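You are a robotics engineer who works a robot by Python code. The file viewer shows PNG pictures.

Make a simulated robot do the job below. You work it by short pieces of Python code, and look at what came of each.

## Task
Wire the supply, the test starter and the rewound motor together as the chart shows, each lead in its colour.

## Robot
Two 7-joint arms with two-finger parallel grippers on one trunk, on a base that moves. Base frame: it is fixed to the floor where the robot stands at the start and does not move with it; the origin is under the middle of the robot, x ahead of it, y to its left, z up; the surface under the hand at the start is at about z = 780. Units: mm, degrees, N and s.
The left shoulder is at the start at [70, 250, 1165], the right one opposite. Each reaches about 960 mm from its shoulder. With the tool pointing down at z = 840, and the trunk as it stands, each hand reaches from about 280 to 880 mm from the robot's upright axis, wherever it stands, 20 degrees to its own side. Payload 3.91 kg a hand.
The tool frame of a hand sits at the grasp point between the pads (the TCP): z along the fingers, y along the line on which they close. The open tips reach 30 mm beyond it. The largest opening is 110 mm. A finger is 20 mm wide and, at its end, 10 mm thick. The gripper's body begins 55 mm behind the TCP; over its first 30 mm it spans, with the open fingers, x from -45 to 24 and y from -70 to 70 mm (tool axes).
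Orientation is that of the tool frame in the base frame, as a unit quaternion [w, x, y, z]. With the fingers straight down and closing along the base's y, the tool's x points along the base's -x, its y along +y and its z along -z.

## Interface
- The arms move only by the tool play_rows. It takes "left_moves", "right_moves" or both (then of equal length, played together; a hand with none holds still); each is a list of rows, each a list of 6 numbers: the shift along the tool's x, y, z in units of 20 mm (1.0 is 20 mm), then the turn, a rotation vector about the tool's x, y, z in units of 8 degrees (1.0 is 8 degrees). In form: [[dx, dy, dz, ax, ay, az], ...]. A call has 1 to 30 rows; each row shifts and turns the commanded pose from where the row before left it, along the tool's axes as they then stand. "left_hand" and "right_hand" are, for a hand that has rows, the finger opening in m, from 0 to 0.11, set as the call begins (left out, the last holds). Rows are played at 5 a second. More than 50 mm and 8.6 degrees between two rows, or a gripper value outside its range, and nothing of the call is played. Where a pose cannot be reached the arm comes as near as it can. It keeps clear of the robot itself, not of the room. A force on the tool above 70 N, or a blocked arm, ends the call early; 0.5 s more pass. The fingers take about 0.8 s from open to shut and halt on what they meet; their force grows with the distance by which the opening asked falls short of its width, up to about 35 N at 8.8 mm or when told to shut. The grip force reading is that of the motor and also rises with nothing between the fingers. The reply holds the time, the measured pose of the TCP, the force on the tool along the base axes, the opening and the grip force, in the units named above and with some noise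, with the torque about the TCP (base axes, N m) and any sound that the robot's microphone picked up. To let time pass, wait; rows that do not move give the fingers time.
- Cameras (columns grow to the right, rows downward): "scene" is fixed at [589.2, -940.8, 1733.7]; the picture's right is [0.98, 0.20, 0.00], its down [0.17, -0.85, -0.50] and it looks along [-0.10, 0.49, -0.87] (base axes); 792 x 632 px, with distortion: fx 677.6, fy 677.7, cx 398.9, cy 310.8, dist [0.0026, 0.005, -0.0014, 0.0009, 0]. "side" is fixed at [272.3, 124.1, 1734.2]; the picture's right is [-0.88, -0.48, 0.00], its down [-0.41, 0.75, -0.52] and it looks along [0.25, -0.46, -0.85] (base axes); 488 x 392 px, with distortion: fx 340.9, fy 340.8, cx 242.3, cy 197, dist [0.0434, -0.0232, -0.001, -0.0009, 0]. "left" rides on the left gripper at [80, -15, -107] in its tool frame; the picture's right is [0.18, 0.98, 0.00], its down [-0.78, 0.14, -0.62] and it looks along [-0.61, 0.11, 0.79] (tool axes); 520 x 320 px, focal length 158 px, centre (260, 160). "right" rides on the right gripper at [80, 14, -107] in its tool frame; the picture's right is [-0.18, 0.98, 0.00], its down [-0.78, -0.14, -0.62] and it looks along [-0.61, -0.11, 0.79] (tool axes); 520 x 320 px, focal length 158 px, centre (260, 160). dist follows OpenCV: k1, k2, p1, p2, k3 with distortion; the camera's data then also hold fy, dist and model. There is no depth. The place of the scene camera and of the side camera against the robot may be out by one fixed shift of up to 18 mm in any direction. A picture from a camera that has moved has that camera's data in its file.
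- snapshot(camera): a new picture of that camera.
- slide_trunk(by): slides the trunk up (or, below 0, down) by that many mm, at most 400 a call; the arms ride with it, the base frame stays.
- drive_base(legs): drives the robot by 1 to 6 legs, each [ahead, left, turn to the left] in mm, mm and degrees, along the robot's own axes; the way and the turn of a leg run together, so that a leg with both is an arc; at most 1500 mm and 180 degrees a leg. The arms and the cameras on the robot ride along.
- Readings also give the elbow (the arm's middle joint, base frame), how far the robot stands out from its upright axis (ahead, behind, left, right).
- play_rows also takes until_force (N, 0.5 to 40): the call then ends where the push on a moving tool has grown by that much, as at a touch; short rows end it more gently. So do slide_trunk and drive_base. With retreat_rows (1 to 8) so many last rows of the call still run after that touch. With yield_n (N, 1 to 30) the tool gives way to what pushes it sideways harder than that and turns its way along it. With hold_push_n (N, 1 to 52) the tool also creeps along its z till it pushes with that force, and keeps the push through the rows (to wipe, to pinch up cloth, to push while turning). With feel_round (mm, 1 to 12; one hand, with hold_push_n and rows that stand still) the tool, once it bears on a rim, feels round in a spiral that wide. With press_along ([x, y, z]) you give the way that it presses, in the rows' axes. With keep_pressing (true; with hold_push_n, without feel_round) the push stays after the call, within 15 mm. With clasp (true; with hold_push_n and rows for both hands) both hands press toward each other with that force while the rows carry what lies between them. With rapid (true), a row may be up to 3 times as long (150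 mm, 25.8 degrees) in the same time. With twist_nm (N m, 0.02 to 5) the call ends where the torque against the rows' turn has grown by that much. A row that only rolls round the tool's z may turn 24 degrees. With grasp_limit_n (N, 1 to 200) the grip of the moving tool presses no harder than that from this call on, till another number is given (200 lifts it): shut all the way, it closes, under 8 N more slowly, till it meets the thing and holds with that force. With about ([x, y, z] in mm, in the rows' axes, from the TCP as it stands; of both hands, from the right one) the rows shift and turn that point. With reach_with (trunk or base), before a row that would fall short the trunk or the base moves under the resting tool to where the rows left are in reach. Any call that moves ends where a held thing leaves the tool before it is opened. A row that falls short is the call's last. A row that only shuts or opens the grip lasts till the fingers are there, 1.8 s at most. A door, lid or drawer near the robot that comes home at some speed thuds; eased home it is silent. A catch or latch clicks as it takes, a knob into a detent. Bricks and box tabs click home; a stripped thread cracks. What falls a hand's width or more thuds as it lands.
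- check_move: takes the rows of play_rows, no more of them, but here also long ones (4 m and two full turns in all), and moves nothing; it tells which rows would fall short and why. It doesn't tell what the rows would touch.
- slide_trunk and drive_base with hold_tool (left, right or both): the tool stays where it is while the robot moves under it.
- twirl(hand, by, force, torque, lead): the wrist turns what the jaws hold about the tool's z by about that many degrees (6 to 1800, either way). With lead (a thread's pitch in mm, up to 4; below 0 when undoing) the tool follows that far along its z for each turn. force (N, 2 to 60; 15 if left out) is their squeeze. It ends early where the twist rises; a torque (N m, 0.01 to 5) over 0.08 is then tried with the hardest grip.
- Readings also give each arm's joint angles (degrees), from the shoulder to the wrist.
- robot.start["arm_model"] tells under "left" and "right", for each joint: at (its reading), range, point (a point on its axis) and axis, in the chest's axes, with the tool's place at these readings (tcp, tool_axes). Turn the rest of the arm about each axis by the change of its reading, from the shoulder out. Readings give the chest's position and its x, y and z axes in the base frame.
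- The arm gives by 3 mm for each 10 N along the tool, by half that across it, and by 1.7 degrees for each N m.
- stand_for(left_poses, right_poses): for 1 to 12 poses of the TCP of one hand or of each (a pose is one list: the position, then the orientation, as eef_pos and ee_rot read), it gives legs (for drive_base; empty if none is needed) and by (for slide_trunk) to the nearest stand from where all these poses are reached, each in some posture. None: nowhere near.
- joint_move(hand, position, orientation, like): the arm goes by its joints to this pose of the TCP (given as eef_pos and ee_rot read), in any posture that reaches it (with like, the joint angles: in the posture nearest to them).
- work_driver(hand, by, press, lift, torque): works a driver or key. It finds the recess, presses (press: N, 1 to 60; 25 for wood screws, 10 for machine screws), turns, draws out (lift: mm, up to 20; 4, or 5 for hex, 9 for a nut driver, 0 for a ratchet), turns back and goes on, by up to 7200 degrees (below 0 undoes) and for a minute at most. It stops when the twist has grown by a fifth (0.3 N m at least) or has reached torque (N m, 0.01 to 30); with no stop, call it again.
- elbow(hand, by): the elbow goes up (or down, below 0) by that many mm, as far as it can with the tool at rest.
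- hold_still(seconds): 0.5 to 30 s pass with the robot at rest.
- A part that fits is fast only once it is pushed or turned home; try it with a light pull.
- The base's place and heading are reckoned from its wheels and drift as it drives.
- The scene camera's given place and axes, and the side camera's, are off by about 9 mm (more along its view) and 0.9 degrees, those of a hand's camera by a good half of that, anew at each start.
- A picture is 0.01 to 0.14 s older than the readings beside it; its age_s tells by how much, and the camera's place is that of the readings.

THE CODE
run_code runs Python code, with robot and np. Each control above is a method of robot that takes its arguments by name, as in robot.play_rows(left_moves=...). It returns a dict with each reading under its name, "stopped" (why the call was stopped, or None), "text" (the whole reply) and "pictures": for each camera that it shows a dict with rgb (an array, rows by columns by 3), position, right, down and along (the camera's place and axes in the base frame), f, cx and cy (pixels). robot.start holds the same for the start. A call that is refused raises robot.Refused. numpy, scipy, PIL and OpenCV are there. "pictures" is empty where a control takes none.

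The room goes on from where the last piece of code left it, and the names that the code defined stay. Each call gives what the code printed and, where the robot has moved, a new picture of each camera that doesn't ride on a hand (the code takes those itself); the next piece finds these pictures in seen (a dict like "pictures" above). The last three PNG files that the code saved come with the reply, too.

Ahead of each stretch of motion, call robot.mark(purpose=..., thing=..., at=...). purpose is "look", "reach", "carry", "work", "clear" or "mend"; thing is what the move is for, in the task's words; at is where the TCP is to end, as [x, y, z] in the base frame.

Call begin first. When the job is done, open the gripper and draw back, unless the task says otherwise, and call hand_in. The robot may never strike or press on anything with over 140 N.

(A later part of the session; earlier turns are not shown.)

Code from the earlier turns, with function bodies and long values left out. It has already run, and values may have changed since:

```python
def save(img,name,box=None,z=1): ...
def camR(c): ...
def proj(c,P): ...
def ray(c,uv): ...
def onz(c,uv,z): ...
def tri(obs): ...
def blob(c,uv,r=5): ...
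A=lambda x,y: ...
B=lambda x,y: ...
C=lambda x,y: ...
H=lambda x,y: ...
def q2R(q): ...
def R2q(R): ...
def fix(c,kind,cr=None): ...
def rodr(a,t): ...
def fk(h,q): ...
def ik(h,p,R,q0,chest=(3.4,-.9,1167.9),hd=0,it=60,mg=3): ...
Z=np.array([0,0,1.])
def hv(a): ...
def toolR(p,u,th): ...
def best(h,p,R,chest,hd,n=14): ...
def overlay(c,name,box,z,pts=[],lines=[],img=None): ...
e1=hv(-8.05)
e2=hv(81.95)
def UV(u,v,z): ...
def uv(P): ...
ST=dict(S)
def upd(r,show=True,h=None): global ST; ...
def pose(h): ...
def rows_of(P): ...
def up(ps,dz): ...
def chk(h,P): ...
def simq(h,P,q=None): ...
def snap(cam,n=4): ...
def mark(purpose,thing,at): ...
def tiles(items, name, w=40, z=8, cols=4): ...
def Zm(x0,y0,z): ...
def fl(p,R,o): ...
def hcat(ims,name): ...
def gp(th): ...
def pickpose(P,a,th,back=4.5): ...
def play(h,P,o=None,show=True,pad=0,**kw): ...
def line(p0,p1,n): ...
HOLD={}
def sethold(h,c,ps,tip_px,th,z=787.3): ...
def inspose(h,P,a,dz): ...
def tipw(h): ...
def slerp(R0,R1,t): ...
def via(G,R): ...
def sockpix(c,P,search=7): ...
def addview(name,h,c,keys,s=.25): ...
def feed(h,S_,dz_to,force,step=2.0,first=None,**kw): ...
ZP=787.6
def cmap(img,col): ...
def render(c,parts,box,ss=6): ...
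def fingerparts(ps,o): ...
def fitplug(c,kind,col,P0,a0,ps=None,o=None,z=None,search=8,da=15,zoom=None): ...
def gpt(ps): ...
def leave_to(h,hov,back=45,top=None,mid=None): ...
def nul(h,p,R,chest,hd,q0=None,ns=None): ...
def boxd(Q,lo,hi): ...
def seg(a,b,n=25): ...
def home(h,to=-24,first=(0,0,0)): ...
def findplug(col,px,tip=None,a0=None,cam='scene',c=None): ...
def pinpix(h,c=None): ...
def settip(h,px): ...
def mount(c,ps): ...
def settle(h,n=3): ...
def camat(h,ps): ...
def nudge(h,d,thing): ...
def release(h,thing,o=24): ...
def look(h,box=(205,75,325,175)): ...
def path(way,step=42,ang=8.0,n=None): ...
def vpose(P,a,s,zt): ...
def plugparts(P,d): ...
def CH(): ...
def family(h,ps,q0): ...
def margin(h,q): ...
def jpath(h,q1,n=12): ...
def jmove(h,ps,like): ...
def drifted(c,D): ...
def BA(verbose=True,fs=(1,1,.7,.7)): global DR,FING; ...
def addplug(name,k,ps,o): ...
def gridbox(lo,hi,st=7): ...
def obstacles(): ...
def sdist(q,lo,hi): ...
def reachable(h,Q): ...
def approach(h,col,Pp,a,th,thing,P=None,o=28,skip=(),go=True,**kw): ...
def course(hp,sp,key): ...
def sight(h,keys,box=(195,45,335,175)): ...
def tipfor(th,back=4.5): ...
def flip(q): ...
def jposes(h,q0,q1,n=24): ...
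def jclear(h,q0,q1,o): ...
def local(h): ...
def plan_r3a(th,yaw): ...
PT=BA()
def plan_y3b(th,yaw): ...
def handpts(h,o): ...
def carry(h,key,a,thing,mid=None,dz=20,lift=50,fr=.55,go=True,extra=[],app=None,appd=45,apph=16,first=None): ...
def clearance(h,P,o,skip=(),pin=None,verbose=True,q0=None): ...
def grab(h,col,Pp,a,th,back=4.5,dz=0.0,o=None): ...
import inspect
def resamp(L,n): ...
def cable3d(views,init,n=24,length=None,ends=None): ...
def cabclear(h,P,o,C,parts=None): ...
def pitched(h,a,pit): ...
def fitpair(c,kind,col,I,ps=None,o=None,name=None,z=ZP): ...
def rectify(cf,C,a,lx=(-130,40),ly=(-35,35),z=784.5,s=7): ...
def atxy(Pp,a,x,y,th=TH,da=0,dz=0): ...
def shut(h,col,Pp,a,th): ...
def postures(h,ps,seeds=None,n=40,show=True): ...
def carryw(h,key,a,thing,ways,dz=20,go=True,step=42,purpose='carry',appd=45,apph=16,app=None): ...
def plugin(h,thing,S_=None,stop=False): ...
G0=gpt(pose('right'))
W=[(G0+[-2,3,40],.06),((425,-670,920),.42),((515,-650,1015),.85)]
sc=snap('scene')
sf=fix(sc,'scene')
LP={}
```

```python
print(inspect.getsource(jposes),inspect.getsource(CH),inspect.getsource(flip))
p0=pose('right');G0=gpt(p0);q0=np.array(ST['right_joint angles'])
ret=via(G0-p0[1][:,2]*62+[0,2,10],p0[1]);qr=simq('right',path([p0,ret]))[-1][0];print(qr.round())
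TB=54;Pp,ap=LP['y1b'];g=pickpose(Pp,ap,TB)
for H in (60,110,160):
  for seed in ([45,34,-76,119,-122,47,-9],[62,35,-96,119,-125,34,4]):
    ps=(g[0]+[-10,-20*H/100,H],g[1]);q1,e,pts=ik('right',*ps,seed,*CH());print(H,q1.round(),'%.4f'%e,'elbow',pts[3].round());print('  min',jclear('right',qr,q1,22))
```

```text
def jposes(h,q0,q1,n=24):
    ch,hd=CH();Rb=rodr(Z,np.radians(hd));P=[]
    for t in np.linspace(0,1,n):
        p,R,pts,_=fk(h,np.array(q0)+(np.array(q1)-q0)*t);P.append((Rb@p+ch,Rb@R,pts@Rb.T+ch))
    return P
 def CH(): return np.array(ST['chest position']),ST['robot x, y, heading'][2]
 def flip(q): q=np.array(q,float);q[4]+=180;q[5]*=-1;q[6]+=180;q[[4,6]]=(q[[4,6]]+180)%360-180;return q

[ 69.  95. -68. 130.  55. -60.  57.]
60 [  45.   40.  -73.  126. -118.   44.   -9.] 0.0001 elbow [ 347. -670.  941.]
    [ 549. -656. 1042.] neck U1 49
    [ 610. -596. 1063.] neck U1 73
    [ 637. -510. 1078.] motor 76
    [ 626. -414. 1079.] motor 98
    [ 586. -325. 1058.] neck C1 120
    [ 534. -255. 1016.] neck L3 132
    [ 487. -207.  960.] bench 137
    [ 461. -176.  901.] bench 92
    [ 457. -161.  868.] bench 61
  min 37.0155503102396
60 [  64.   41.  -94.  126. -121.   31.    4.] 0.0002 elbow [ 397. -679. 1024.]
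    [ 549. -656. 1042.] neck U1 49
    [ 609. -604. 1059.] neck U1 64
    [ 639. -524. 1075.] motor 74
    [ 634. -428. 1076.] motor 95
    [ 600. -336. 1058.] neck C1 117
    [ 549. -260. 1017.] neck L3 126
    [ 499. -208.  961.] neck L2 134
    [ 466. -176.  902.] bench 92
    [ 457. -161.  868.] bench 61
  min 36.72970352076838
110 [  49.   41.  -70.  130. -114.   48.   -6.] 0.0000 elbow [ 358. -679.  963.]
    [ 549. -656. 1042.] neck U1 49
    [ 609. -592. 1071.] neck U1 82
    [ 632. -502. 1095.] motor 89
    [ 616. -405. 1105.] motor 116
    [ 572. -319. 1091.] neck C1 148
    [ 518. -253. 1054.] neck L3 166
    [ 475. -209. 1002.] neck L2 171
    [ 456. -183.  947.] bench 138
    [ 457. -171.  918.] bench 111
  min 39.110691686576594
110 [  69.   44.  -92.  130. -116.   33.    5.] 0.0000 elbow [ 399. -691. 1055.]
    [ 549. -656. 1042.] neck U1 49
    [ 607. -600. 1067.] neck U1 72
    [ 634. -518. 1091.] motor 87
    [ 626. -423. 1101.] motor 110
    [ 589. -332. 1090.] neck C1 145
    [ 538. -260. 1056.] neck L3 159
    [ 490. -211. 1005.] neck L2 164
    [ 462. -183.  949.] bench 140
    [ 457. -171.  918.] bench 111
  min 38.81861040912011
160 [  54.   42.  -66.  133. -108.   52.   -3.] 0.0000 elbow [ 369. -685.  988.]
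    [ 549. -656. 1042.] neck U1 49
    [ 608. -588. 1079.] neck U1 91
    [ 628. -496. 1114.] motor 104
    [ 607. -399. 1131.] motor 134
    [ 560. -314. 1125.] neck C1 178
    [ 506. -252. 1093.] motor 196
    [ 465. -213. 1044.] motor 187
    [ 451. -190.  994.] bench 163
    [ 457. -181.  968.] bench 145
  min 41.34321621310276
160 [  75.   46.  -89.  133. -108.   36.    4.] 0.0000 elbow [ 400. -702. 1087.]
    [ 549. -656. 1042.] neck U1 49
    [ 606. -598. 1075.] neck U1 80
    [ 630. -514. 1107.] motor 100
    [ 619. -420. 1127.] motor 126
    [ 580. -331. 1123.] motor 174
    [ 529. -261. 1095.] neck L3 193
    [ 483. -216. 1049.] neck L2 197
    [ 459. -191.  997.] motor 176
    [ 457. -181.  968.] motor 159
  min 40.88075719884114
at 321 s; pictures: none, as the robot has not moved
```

```python
import io,contextlib
def quiet(f,*a,**k):
    with contextlib.redirect_stdout(io.StringIO()): return f(*a,**k)
for Gs in ((520,-600,1040),(510,-560,1030),(520,-500,1020)):
  for aa in (169,200):
    Rs=inspose('right',PT['U1'],aa,0)[1];Pr=path([p0,via(G0-p0[1][:,2]*45+[0,2,8],p0[1]),via(Gs,Rs)]);qr=simq('right',Pr)[-1][0]
    for H in (90,):
        ps=(g[0]+[-5,-15,H],g[1]);q1,e,pts=ik('right',*ps,[58,40,-85,126,-120,38,0],*CH())
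        print(Gs,aa,qr.round(),q1.round(),'min %.0f'%quiet(jclear,'right',qr,q1,22),len(Pr))
# the later moves in the other posture
HOLD['tmp']=dict(tip=np.array([15.,0,55.]),th=54)
q=np.array([58,40,-85,126,-120,38,0.])
for k,a in (('B2',172),('B2',187),('B2',157),('C2',187),('V2',172),('V2',185),('W2',160),('W2',172),('E',178),('mE',178)):
    R=toolR(-Z,hv(a),54);e=(PT[k]-Z*15.5-R@HOLD['tmp']['tip'],R)
    Pq=path([g,via((520,-300,980),slerp(g[1],R,.5)),up(e,80),e]);S=simq('right',Pq,q);print(k,a,S[-1][0].round(),'err %.4f'%max(s[1] for s in S),'margin %.0f'%min(margin('right',s[0]) for s in S),'j6 %.0f'%min(abs(s[0][5]) for s in S),S[-1][2][3].round())
    clearance('right',[up(e,60),up(e,30),e],12,q0=S[-1][0])
```

```text
(520, -600, 1040) 169 [ 68.  95. -64. 141.  55. -68.  64.] [  60.   42.  -84.  127. -116.   38.   -1.] min 91 8
(520, -600, 1040) 200 [ 69. 105. -68. 134.  85. -42.  14.] [  60.   42.  -84.  127. -116.   38.   -1.] min 88 10
(510, -560, 1030) 169 [ 54.  88. -49. 141.  55. -75.  67.] [  60.   42.  -84.  127. -116.   38.   -1.] min 91 9
(510, -560, 1030) 200 [ 68. 103. -68. 139.  76. -43.  25.] [  60.   42.  -84.  127. -116.   38.   -1.] min 91 10
(520, -500, 1020) 169 [ 61.  72. -56. 141.  49. -90.  73.] [  60.   42.  -84.  127. -116.   38.   -1.] min 91 10
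(520, -500, 1020) 200 [ 64.  92. -63. 141.  66. -51.  38.] [  60.   42.  -84.  127. -116.   38.   -1.] min 91 10
B2 172 [  87.   50. -106.  111. -135.   65.  -97.] err 0.0008 margin 15 j6 31 [ 388. -722. 1146.]
clear fingers/neck A2 6@2; fingers/plug A2 7@2; tips/starter 8@2; fingers/neck B1 13@2; fingers/neck C1 14@2 | elbow z min 1146 margin 29 min |j6| 65 end [88, 50, -106, 111, -135, 65, -97]
B2 187 [  85.   54. -103.  111. -132.   55. -115.] err 0.0009 margin 15 j6 31 [ 363. -743. 1138.]
clear tips/starter 8@2; fingers/neck B1 11@2; fingers/plug A2 12@2; fingers/neck A2 12@2; tips/plug A2 10@2 | elbow z min 1139 margin 31 min |j6| 55 end [85, 54, -103, 111, -132, 55, -115]
B2 157 [  89.   45. -108.  109. -134.   75.  -81.] err 0.0007 margin 15 j6 31 [ 415. -696. 1154.]
clear fingers/neck A2 3@2; fingers/plug A2 3@2; tips/starter 8@2; fingers/neck B1 11@2; tips/plug A2 8@2 | elbow z min 1155 margin 30 min |j6| 75 end [89, 45, -108, 109, -134, 75, -81]
C2 187 [  85.   59. -102.  111. -131.   53. -120.] err 0.0009 margin 15 j6 31 [ 338. -761. 1138.]
clear tips/starter 8@2; fingers/neck C1 11@2; fingers/plug C1 15@2; fingers/plug B1 18@2; fingers/neck B1 19@2 | elbow z min 1139 margin 31 min |j6| 53 end [85, 59, -102, 111, -131, 53, -119]
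V2 172 [  94.   85.  -97.  103. -108.   55. -148.] err 0.0009 margin 15 j6 31 [ 170. -824. 1164.]
clear fingers/neck U2 6@2; fingers/plug U2 7@2; fingers/neck W1 10@2; tips/motor 8@2; fingers/neck V1 11@2 | elbow z min 1164 margin 21 min |j6| 55 end [94, 85, -97, 103, -108, 55, -148]
V2 185 [ 137.   84. -144.  100.  -93.   47. -169.] err 0.0245 margin 3 j6 31 [ 166. -823. 1193.]
clear fingers/neck W1 8@2; tips/motor 8@2; fingers/neck U2 11@2; fingers/plug U2 11@2; fingers/plug W1 13@2 | elbow z min 1193 margin 3 min |j6| 47 end [137, 84, -144, 100, -93, 47, -169]
W2 160 [  95.   78.  -99.  110. -121.   66. -120.] err 0.0009 margin 16 j6 31 [ 221. -814. 1169.]
clear fingers/neck U1 9@2; fingers/neck U2 10@2; tips/motor 8@2; fingers/plug U2 11@2; fingers/plug U1 13@2 | elbow z min 1170 margin 34 min |j6| 66 end [95, 78, -99, 110, -121, 66, -120]
W2 172 [  94.   80.  -97.  109. -114.   59. -136.] err 0.0009 margin 15 j6 31 [ 203. -818. 1166.]
clear fingers/neck U2 6@2; fingers/plug U2 7@2; fingers/neck U1 10@2; tips/motor 8@2; fingers/neck V1 11@2 | elbow z min 1167 margin 32 min |j6| 59 end [94, 80, -97, 109, -114, 59, -136]
E 178 [  85.   67. -105.  121. -137.   59. -107.] err 0.0006 margin 15 j6 31 [ 292. -787. 1143.]
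clear tips/starter 8@2; fingers/plug C1 16@2; fingers/neck C1 17@2; tips/plug C1 21@2; fingers/starter 25@2 | elbow z min 1144 margin 20 min |j6| 59 end [85, 66, -105, 121, -137, 59, -107]
mE 178 [  95.   94.  -97.  107. -101.   53. -162.] err 0.0010 margin 8 j6 31 [ 104. -827. 1159.]
clear fingers/neck W1 8@2; fingers/plug W1 9@2; tips/motor 8@2; tips/plug W1 11@2; tips/neck W1 14@1 | elbow z min 1159 margin 8 min |j6| 53 end [95, 94, -97, 107, -101, 53, -162]
at 321 s; pictures: none, as the robot has not moved
```

```python
Rs=inspose('right',PT['U1'],188,0)[1]
Pr=path([p0,via(G0-p0[1][:,2]*45+[0,3,8],p0[1]),via((520,-598,1040),Rs)])
ps=(g[0]+[-3,-10,85],g[1])
if clearance('right',Pr,18,('U1',)) and reachable('right',Pr):
    release('right','red plug in motor U1',18);Pr[0]=pose('right')
    mark('reach','plug of the second yellow lead',g[0]);r=play('right',Pr)
    qr=np.array(ST['right_joint angles']);q1,e,pts=ik('right',*ps,[58,40,-85,126,-120,38,0],*CH());d=jclear('right',qr,q1,22);print(d,q1.round())
    if d>70 and not r['stopped']:
        r=jmove('right',ps,q1)
        c=settle('right');Ph,ah,im=fitplug(c,'right','y',Pp,ap,pose('right'),18,search=3,da=4);im.save('a.png');save(c,'b.png',z=2);print(Ph-Pp,ah-ap)
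```

```text
clear fingers/neck V1 8@0; fingers/plug V1 9@0; tips/motor 7@0; tips/plug V1 9@1; tips/neck V1 12@1 | elbow z min 1158 margin 6 min |j6| 49 end [69, 103, -67, 138, 69, -49, 38]
open 18.2 [-0.2, 0.4, -0.3] None
right t 323.2 p [497.8, -603.9, 1054.4] F [-0.8, -0.5, -0.3] open 18.2 grip 0.0 q [68, 104, -66, 139, 69, -48, 38]
{'stopped': None, 'text': "time_s: 323.2\nleft_eef_pos: [404.8, 325.9, 998.8]\nleft_ee_rot: [0.001, -0.215, 0.977, 0.002]\nleft_ft_force: [0.5, -0.6, -0.1]\nleft_ft_torque: [-0.03, 0.01, -0.04]\nleft_opening: 17.6\nleft_grasp_force: 0.1\nleft_joint angles: [81.4, 102.3, -77.6, 127.4, -86.4, 92.0, -129.6]\nleft_elbow: [61.8, 463.8, 1169.1]\nright_eef_pos: [497.8, -603.9, 1054.4]\nright_ee_rot: [0.39, -0.065, 0.918, 0.027]\nright_ft_force: [-0.8, -0.5, -0.3]\nright_ft_torque: [0.01, 0.03, -0.01]\nright_opening: 18.2\nright_grasp_force: 0.0\nright_joint angles: [68.5, 103.9, -66.2, 138.8, 69.2, -48.5, 37.9]\nright_elbow: [50.2, -823.5, 1195.8]\nright joints allow a turn about the tool's z of: [130.0, -210.0]\ntrunk travel left (down, up): [-596.0, 344.0]\nrobot x, y, heading: [50.5, -176.4, -0.4]\nstands out: [479.0, 290.0, 716.0, 719.0]\nchest position: [52.9, -178.4, 1159.9]\nchest axes: [[1.0, -0.0064, -0.0014], [0.0064, 1.0, -0.0001], [0.0014, 0.0001, 1.0]]\nstops so far: 1, the hardest at 85 N", 'time_s': 323.2, 'left_eef_pos': [404.8, 325.9, 998.8], 'left_ee_rot': [0.001, -0.215, 0.977, 0.002], 'left_ft_force': [0.5, -0.6, -0.1], 'left_ft_torque': [-0.03, 0.01, -0.04], 'left_opening': 17.6, 'left_grasp_force': 0.1, 'left_joint angles': [81.4, 102.3, -77.6, 127.4, -86.4, 92.0, -129.6], 'left_elbow': [61.8, 463.8, 1169.1], 'right_eef_pos': [497.8, -603.9, 1054.4], 'right_ee_rot': [0.39, -0.065, 0.918, 0.027], 'right_ft_force': [-0.8, -0.5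, -0.3], 'right_ft_torque': [0.01, 0.03, -0.01], 'right_opening': 18.2, 'right_grasp_force': 0.0, 'right_joint angles': [68.5, 103.9, -66.2, 138.8, 69.2, -48.5, 37.9], 'right_elbow': [50.2, -823.5, 1195.8], "right joints allow a turn about the tool's z of": [130.0, -210.0], 'trunk travel left (down, up)': [-596.0, 344.0], 'robot x, y, heading': [50.5, -176.4, -0.4], 'stands out': [479.0, 290.0, 716.0, 719.0], 'chest position': [52.9, -178.4, 1159.9], 'chest axes': [[1.0, -0.0064, -0.0014], [0.0064, 1.0, -0.0001], [0.0014, 0.0001, 1.0]], 'stops so far': '1, the hardest at 85 N', 'pictures': {}}
    [ 494. -602. 1053.] motor 106
    [ 554. -560. 1073.] neck U1 113
    [ 584. -492. 1090.] motor 112
    [ 583. -411. 1094.] motor 118
    [ 555. -331. 1076.] neck C1 148
    [ 515. -264. 1037.] neck L3 159
    [ 480. -214.  982.] neck L2 157
    [ 463. -179.  925.] bench 115
    [ 464. -159.  893.] bench 86
85.89979187497033 [  60.   41.  -84.  127. -116.   38.   -1.]
right t 328.5 p [463.0, -159.1, 893.3] F [-0.9, 0.2, 0.8] open 18.2 grip 0.0 q [56, 41, -82, 127, -117, 40, -2]
{'stopped': None, 'text': 'time_s: 328.5\nleft_eef_pos: [403.7, 326.8, 997.4]\nleft_ee_rot: [0.002, -0.215, 0.977, 0.001]\nleft_ft_force: [-0.5, -0.7, 0.5]\nleft_ft_torque: [0.01, -0.01, 0.0]\nleft_opening: 17.6\nleft_grasp_force: 0.0\nleft_joint angles: [79.8, 102.6, -77.0, 127.6, -86.7, 91.0, -129.7]\nleft_elbow: [59.1, 469.1, 1178.5]\nright_eef_pos: [463.0, -159.1, 893.3]\nright_ee_rot: [-0.303, 0.662, 0.597, 0.338]\nright_ft_force: [-0.9, 0.2, 0.8]\nright_ft_torque: [-0.01, -0.02, -0.02]\nright_opening: 18.2\nright_grasp_force: 0.0\nright_joint angles: [56.1, 41.0, -81.5, 127.0, -117.4, 39.5, -2.0]\nright_elbow: [381.0, -676.6, 989.7]\ntrunk travel left (down, up): [-596.0, 344.0]\nrobot x, y, heading: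 [50.5, -176.4, -0.4]\nstands out: [464.0, 290.0, 717.0, 570.0]\nchest position: [54.0, -176.6, 1165.4]\nchest axes: [[1.0, -0.0064, -0.0022], [0.0064, 1.0, -0.001], [0.0022, 0.001, 1.0]]\nstops so far: 1, the hardest at 85 N', 'time_s': 328.5, 'left_eef_pos': [403.7, 326.8, 997.4], 'left_ee_rot': [0.002, -0.215, 0.977, 0.001], 'left_ft_force': [-0.5, -0.7, 0.5], 'left_ft_torque': [0.01, -0.01, 0.0], 'left_opening': 17.6, 'left_grasp_force': 0.0, 'left_joint angles': [79.8, 102.6, -77.0, 127.6, -86.7, 91.0, -129.7], 'left_elbow': [59.1, 469.1, 1178.5], 'right_eef_pos': [463.0, -159.1, 893.3], 'right_ee_rot': [-0.303, 0.662, 0.597, 0.338], 'right_ft_force': [-0.9, 0.2, 0.8], 'right_ft_torque': [-0.01, -0.02, -0.02], 'right_opening': 18.2, 'right_grasp_force': 0.0, 'right_joint angles': [56.1, 41.0, -81.5, 127.0, -117.4, 39.5, -2.0], 'right_elbow': [381.0, -676.6, 989.7], 'trunk travel left (down, up)': [-596.0, 344.0], 'robot x, y, heading': [50.5, -176.4, -0.4], 'stands out': [464.0, 290.0, 717.0, 570.0], 'chest position': [54.0, -176.6, 1165.4], 'chest axes': [[1.0, -0.0064, -0.0022], [0.0064, 1.0, -0.001], [0.0022, 0.001, 1.0]], 'stops so far': '1, the hardest at 85 N', 'pictures': {}}
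right y plug [ 469.5 -124.5  787.6] dir 85.4 fill 0.80
[-0.1  1.5  0. ] 1.4561306548674224
at 329 s; pictures: scene, side, a.png, b.png
```

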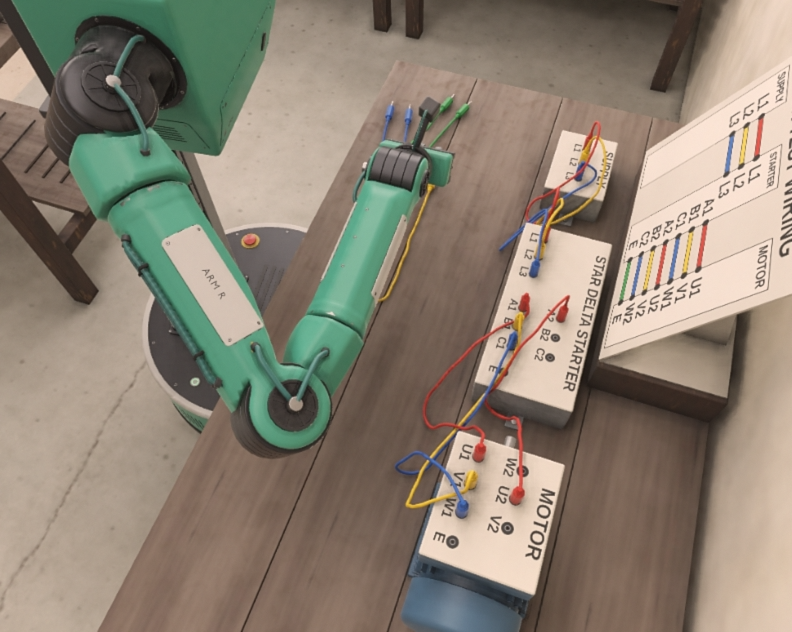

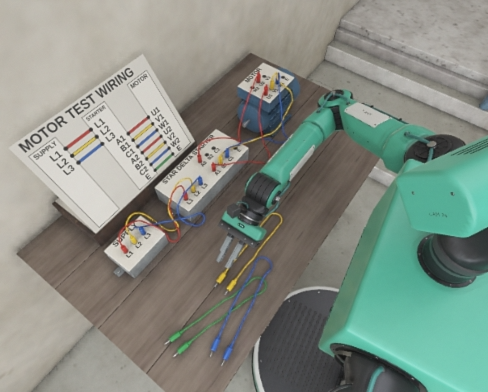

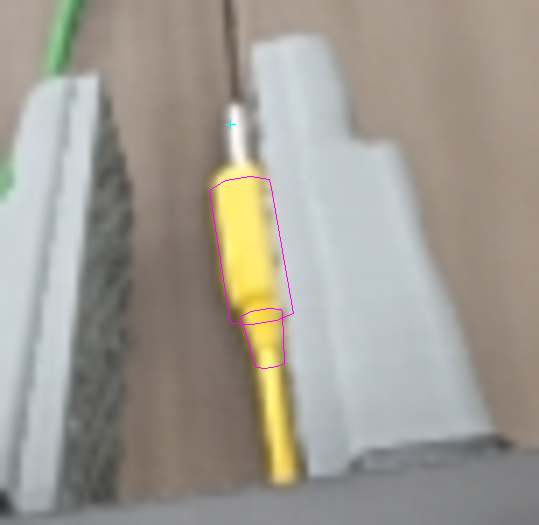

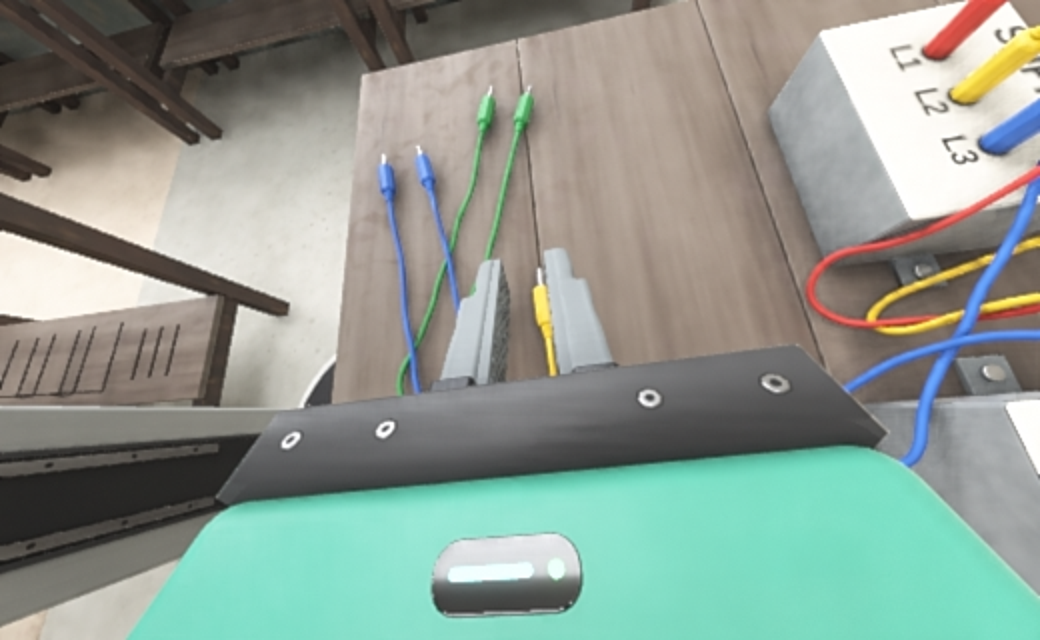

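```python
print(grab('right','y',np.array([469.6,-122.3,ZP]),84.5,TB,back=4.5,dz=-0.2,o=26))
sc=snap('scene');sd=snap('side');sf,df=fix(sc,'scene'),fix(sd,'side')
hcat([overlay(sf,None,(450,270,600,440),6),overlay(df,None,(180,105,280,195),9)],'a.png')
```

```text
F [-0.2, 0.6, 0.2]
open 11.2 F [-0.25, -0.11, 0.17] aim err [-0.   1.5 -1. ] z [-0.6 -0.8 -1. ]
right y plug [ 468.9 -123.3  787.4] dir 82.1 fill 0.94
tip in tool [14.9  1.  52.4] dir off -2.3780944869355665
True
at 331 s; pictures: scene, side, c.png, a.png
```

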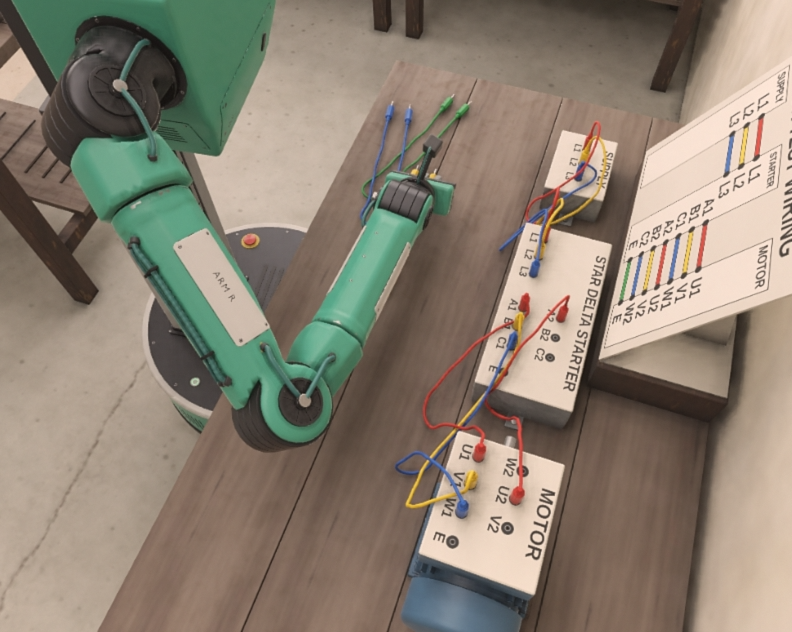

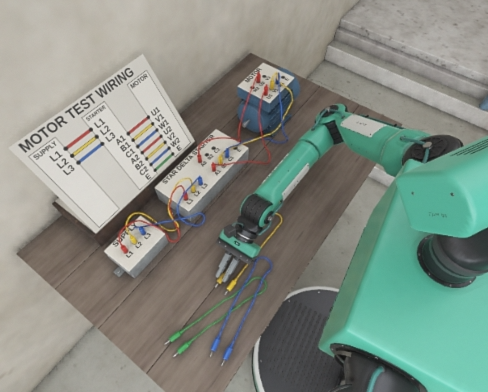

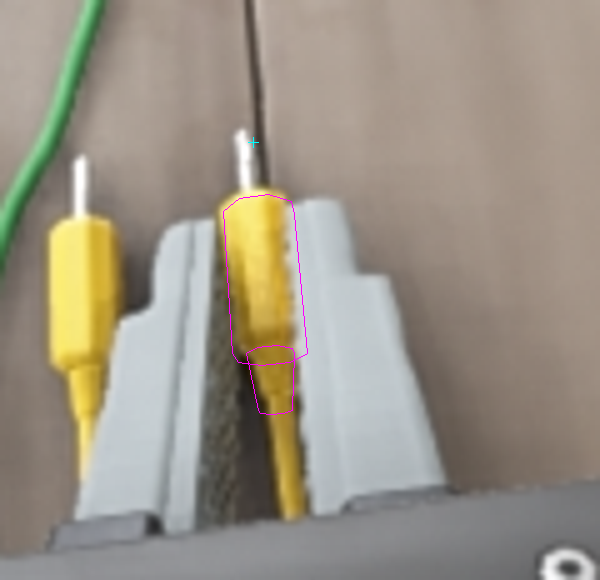

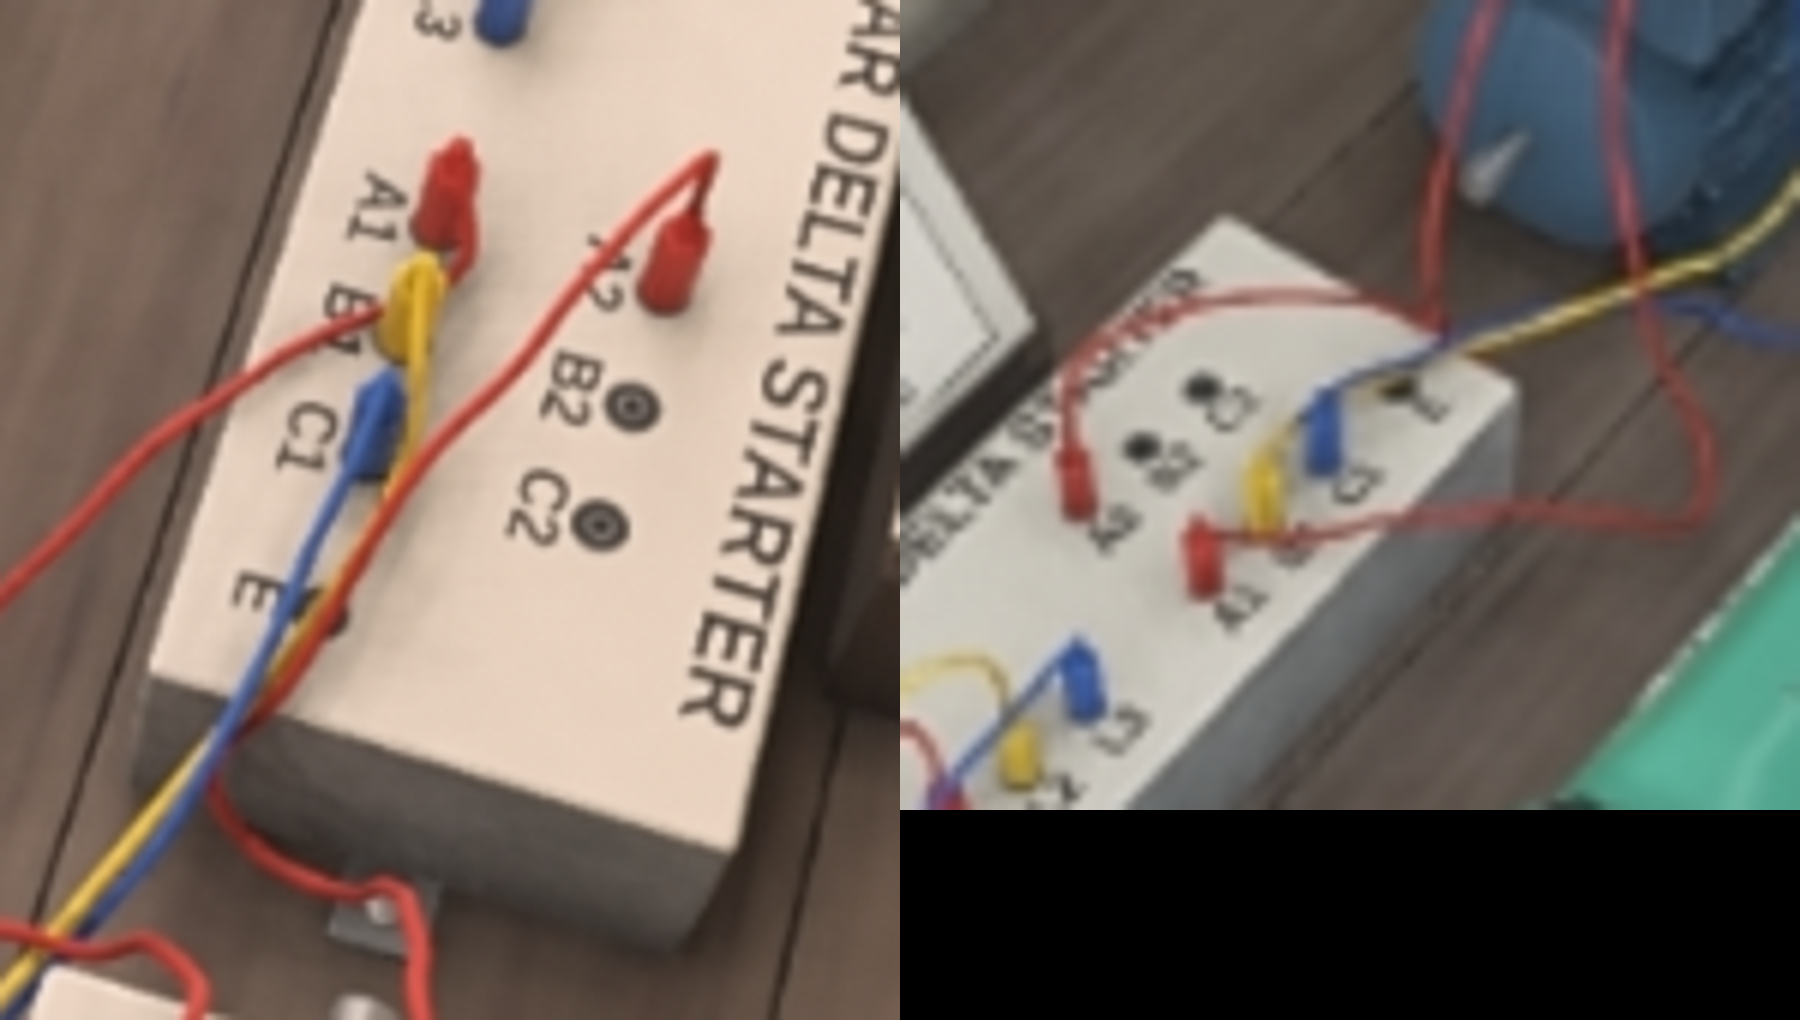

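```python
S=set(robot.start)|{"right joints allow a turn about the tool's z of",'stops so far'}
H_=HOLD['right'];bx=(int(proj(fix(H_['c'],'right'),tipw('right'))[0][0])-12,100);
overlay(fix(H_['c'],'right'),'b.png',(245,100,280,140),20,pts=[tipw('right')])
Rc=cable3d([(sf,np.array([(697,210),(712,155),(650,205),(580,285),(520,360),(440,445),(370,550),(300,670),(250,725),(215,790),(260,860),(340,895),(400,890),(422,960)])/6+[450,270]-.5),(df,(np.array([(1073,440),(1073,365),(1130,322),(1230,298),(1350,297),(1420,315),(1445,335),(1430,290),(1440,180),(1480,30)])-[900,0])/9+[180,105]-.5)],
  [PT['A2']+Z*42,[706,-410,920],[680,-450,930],[650,-500,890],[620,-550,850],[650,-590,870],[660,-640,950]],n=24);print(Rc.round())
print(np.c_[(Rc-PT['B2'])@e1,(Rc-PT['B2'])@e2,Rc[:,2]-850][:12].round())
for a in (160,172,187):
    e=inspose('right',PT['B2'],a,-15.5);print(a,cabclear('right',[up(e,60),up(e,35),up(e,15),e],12,Rc))
```

```text
cost 12.9 length 412
[[ 710. -404.  892.]
 [ 709. -406.  908.]
 [ 707. -411.  924.]
 [ 700. -423.  931.]
 [ 690. -437.  931.]
 [ 681. -451.  927.]
 [ 673. -465.  921.]
 [ 663. -478.  914.]
 [ 654. -490.  906.]
 [ 648. -503.  895.]
 [ 641. -515.  885.]
 [ 636. -527.  874.]
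 [ 631. -532.  858.]
 [ 623. -540.  845.]
 [ 621. -552.  834.]
 [ 633. -564.  831.]
 [ 650. -570.  836.]
 [ 661. -574.  851.]
 [ 664. -584.  868.]
 [ 664. -595.  884.]
 [ 664. -606.  901.]
 [ 664. -617.  918.]
 [ 662. -628.  934.]
 [ 660. -640.  950.]]
[[  0.  34.  42.]
 [ -0.  32.  58.]
 [ -2.  27.  74.]
 [ -7.  14.  81.]
 [-15.  -1.  81.]
 [-21. -17.  77.]
 [-28. -32.  71.]
 [-35. -46.  64.]
 [-43. -59.  56.]
 [-47. -72.  45.]
 [-52. -85.  35.]
 [-55. -98.  24.]]
160 {'tips': (1, 0), 'fingers': (1, 1), 'body': (20, 3), 'camera': (108, 3)}
172 {'tips': (1, 0), 'fingers': (1, 1), 'body': (19, 3), 'camera': (100, 3)}
187 {'tips': (1, 0), 'fingers': (1, 2), 'body': (15, 3), 'camera': (83, 3)}
at 331 s; pictures: b.png
```

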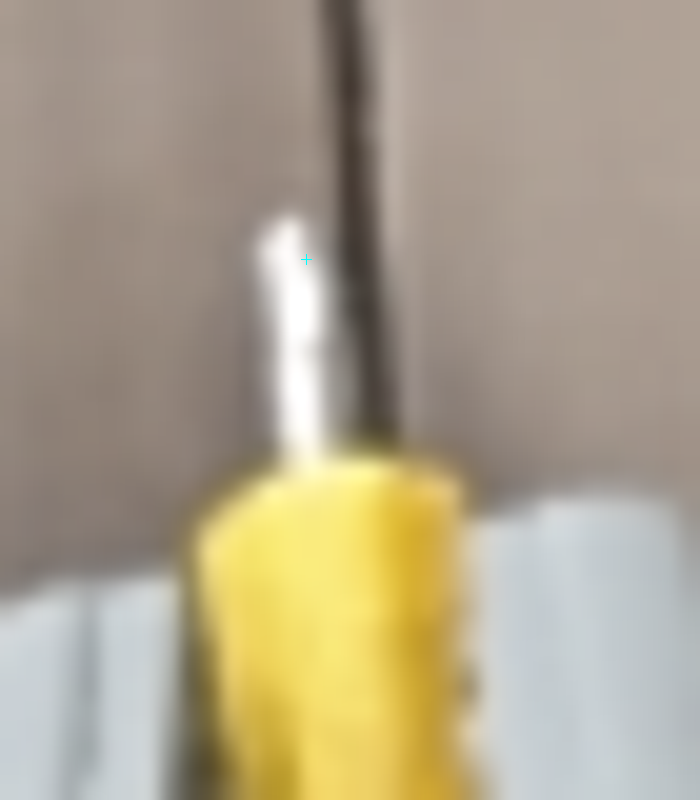

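```python
settip('right',(259.3,111.4));H_['tip'][1]=-.3
def tipway(h,key,a,fwd,side,dz):
    return gpt(inspose(h,PT[key]-hv(a)*fwd+hv(a-90)*side,a,dz))
a=185;G0=gpt(pose('right'))
W=[(G0+[3,-6,42],.05),((495,-245,905),.42),((555,-400,965),.85),(tipway('right','B2',a,-68,0,60),1.)]
if carryw('right','B2',a,'second yellow lead to starter B2',W,dz=14,appd=30,apph=12):
    sight('right',['B2','C2','E'])
```

```text
tip [15.7 -0.7 53.5]
clear plug/bench 6@0; body/bench 16@0; plug/neck B1 10@18; fingers/bench 12@0; plug/plug B1 13@18 | elbow z min 954 margin 9 min |j6| 33 end [87, 55, -101, 112, -129, 59, -115]
21 rows
right t 335.4 p [685.7, -441.7, 914.9] F [-0.6, 0.1, -0.9] open 11.1 grip 35.2 q [89, 55, -102, 113, -130, 59, -114]
B2 shift [-0.2  0.2] contrast 120 r 6.8 sd 0.10
C2 shift [-0.3  0.2] contrast 122 r 6.8 sd 0.13
E shift [-1.  -0.4] contrast 80 r 7.0 sd 0.48
pin px [259.7 111.2] tip in tool [15.8 -0.2 53.7] cost 20.7
pin fit taken
tip-socket [-1.6 -0.8 13.9] drift [-1.5  1.7  1.3]
at 335 s; pictures: scene, side, a.png, b.png
```

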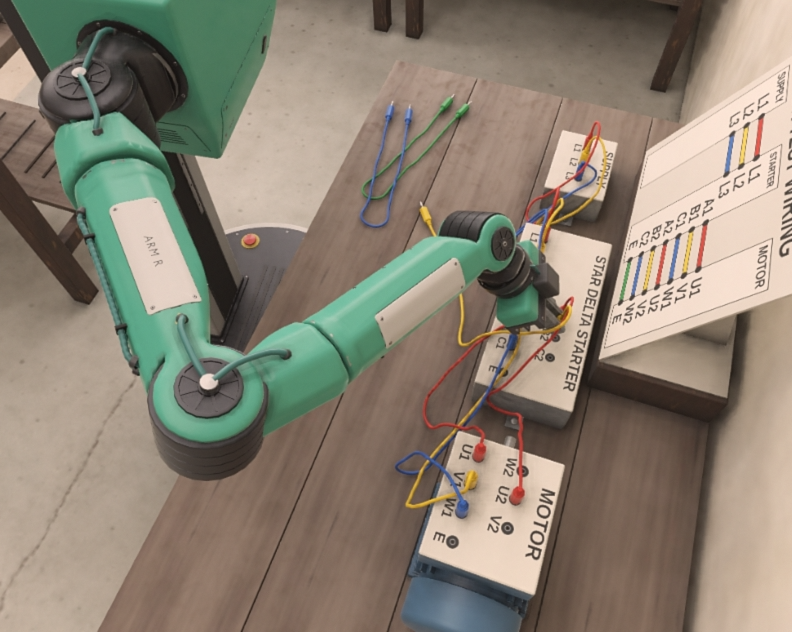

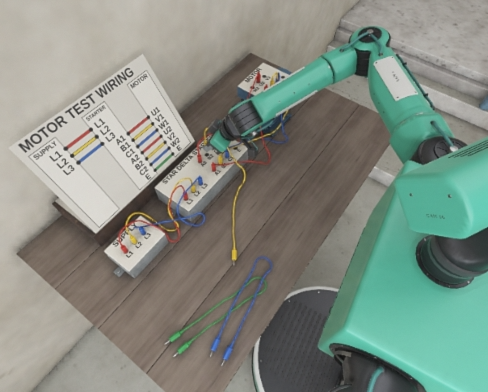

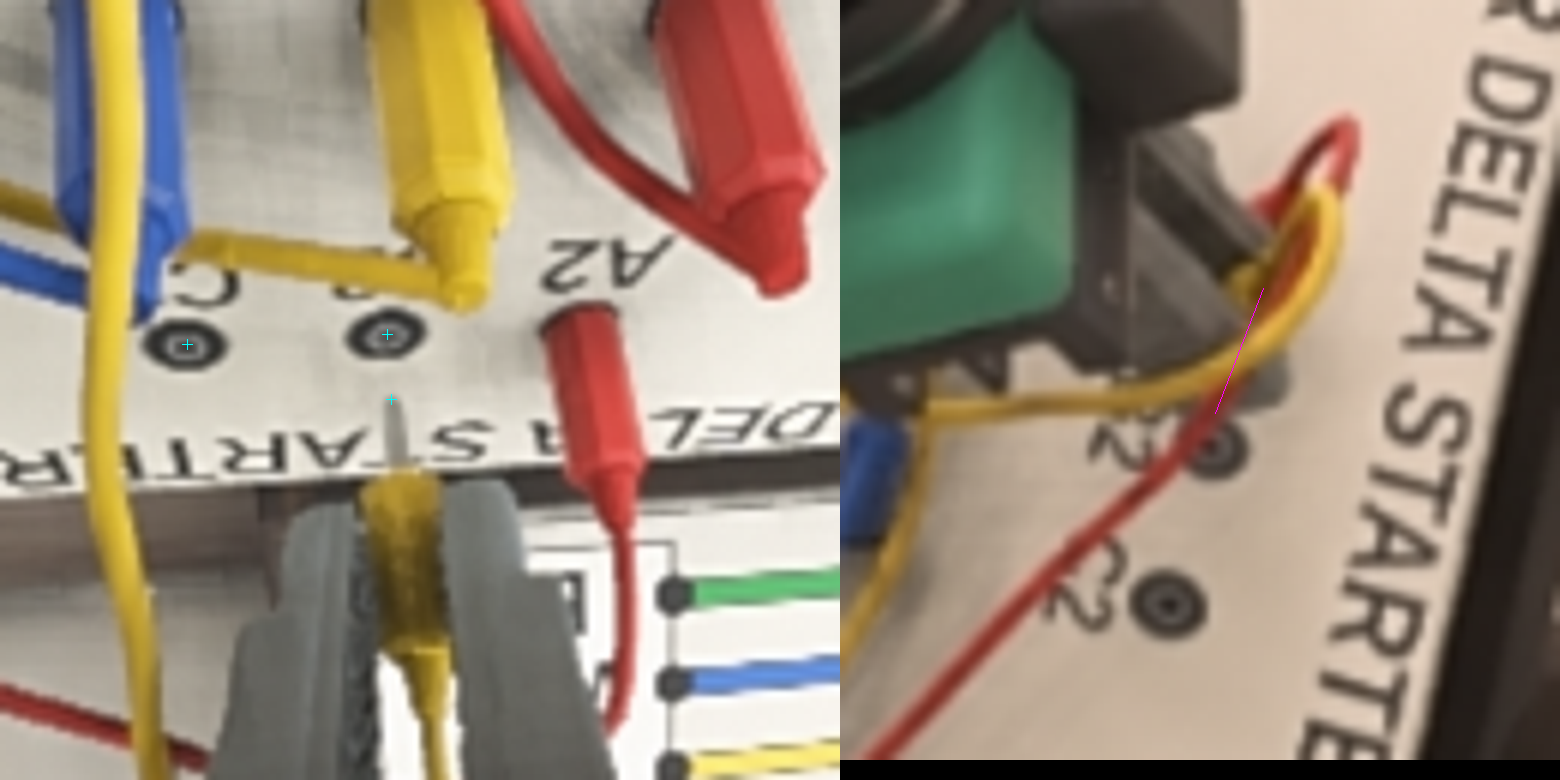

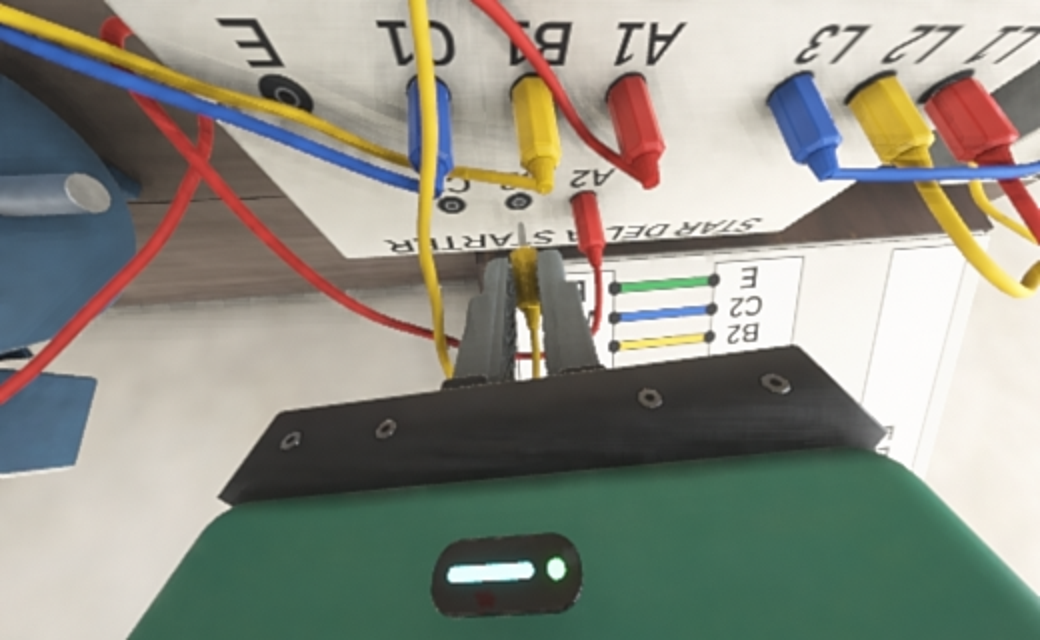

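```python
print(plugin('right','yellow plug into starter B2'));look('right')
```

```text
socket offset [-0.  -0.3  0.2] res 0.19
above [ 0.3 -0.3  5.2] [ 0.4 -1.2  5. ] side shift [0.1 0.2]
tip-socket [-0.7 -2.  -8. ]
F [ 0.5 -1.1  3.7] None
tip-socket [ -0.2  -1.5 -16.3]
F [-0.8, -1.2, 19.1] heard snap None
pull [-0.88, 0.89, 2.38] tip-socket [ -0.3  -1.4 -16.2] heard None
True
at 341 s; pictures: scene, side, a.png
```

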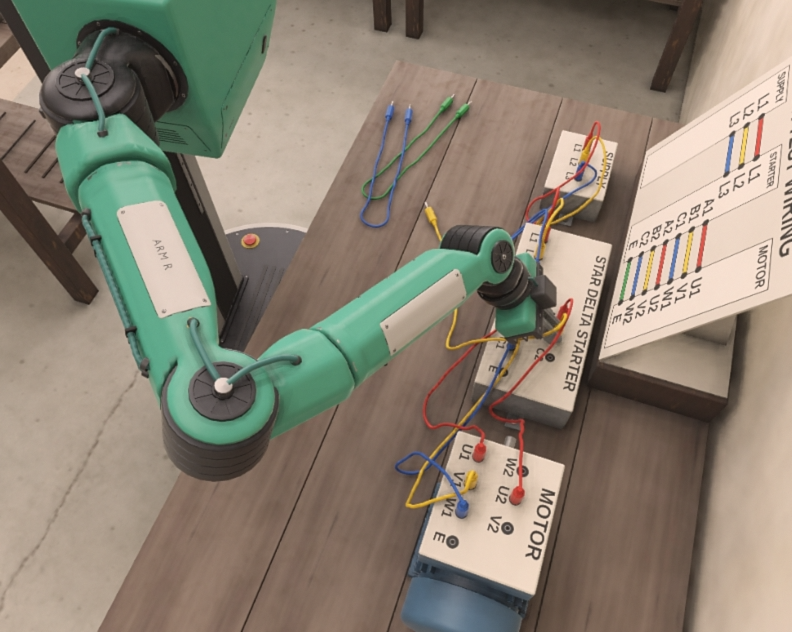

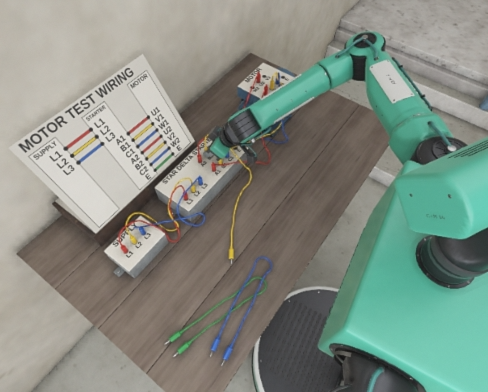

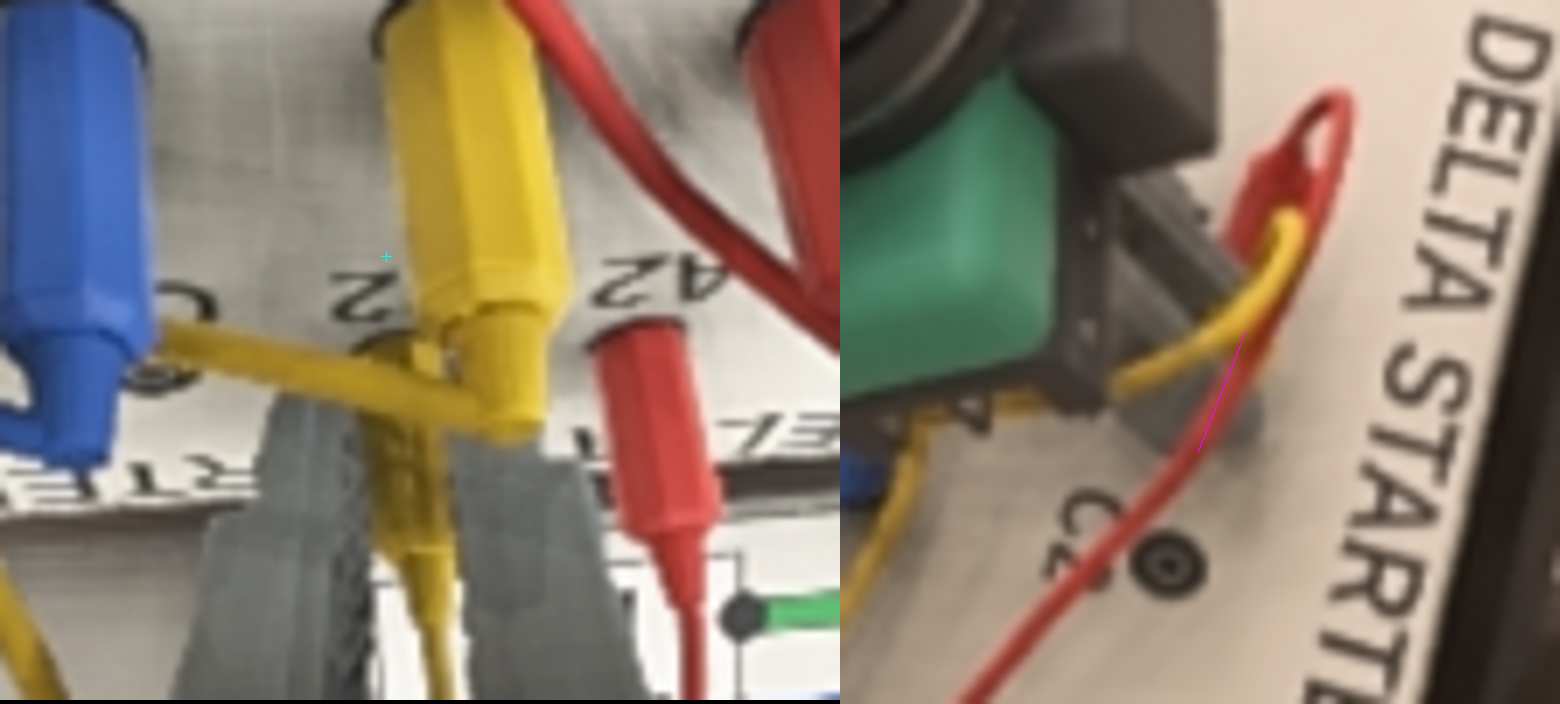

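```python
Pp,ap,im=findplug('y',(431,214),tip=(424,201));ap%=360
P2,a2,im2=findplug('y',(231,254),tip=(231,264),cam='side');hcat([im,im2],'c.png')
TB=54;ay=ap-3
g=pickpose(Pp,ay,TB);hov=up(g,28)
p0=pose('right');G0=gpt(p0)
P=path([p0,via(G0-p0[1][:,2]*62+[0,0,2],p0[1]),via((590,-400,965),slerp(p0[1],hov[1],.2)),via((505,-285,900),slerp(p0[1],hov[1],.75)),hov])
if clearance('right',P+[g],19,('B2',)) and reachable('right',P+[g]) and np.linalg.norm(P2-Pp)<7:
    release('right','yellow plug in starter B2',19);P[0]=pose('right')
    mark('reach','second plug of the second yellow lead',g[0]);r=play('right',P)
    c=settle('right');Ph,ah,im=fitplug(c,'right','y',Pp,ap,pose('right'),19,search=3,da=4);im.save('a.png');save(c,'b.png',z=2);print(Ph-Pp,ah-ap)
```

```text
scene y plug [ 483.6 -200.6  787.6] dir 119.2 fill 0.91
side y plug [ 484.2 -199.9  787.6] dir 119.5 fill 0.91
clear tips/bench 1@20; fingers/neck A2 8@0; fingers/plug A2 9@0; tips/plug A2 7@0; tips/starter 7@0 | elbow z min 1020 margin 19 min |j6| 50 end [64, 41, -93, 104, -59, 50, -78]
open 19.4 [-0.7, 0.4, 0.1] None
right t 351.7 p [495.2, -221.5, 835.4] F [-0.4, -0.3, 0.4] open 19.4 grip 0.0 q [65, 42, -92, 106, -60, 50, -75]
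right y plug [ 487.  -196.6  787.6] dir 119.6 fill 0.96
[3.4 3.9 0. ] 0.36179497926903537
at 352 s; pictures: scene, side, c.png, a.png, b.png
```

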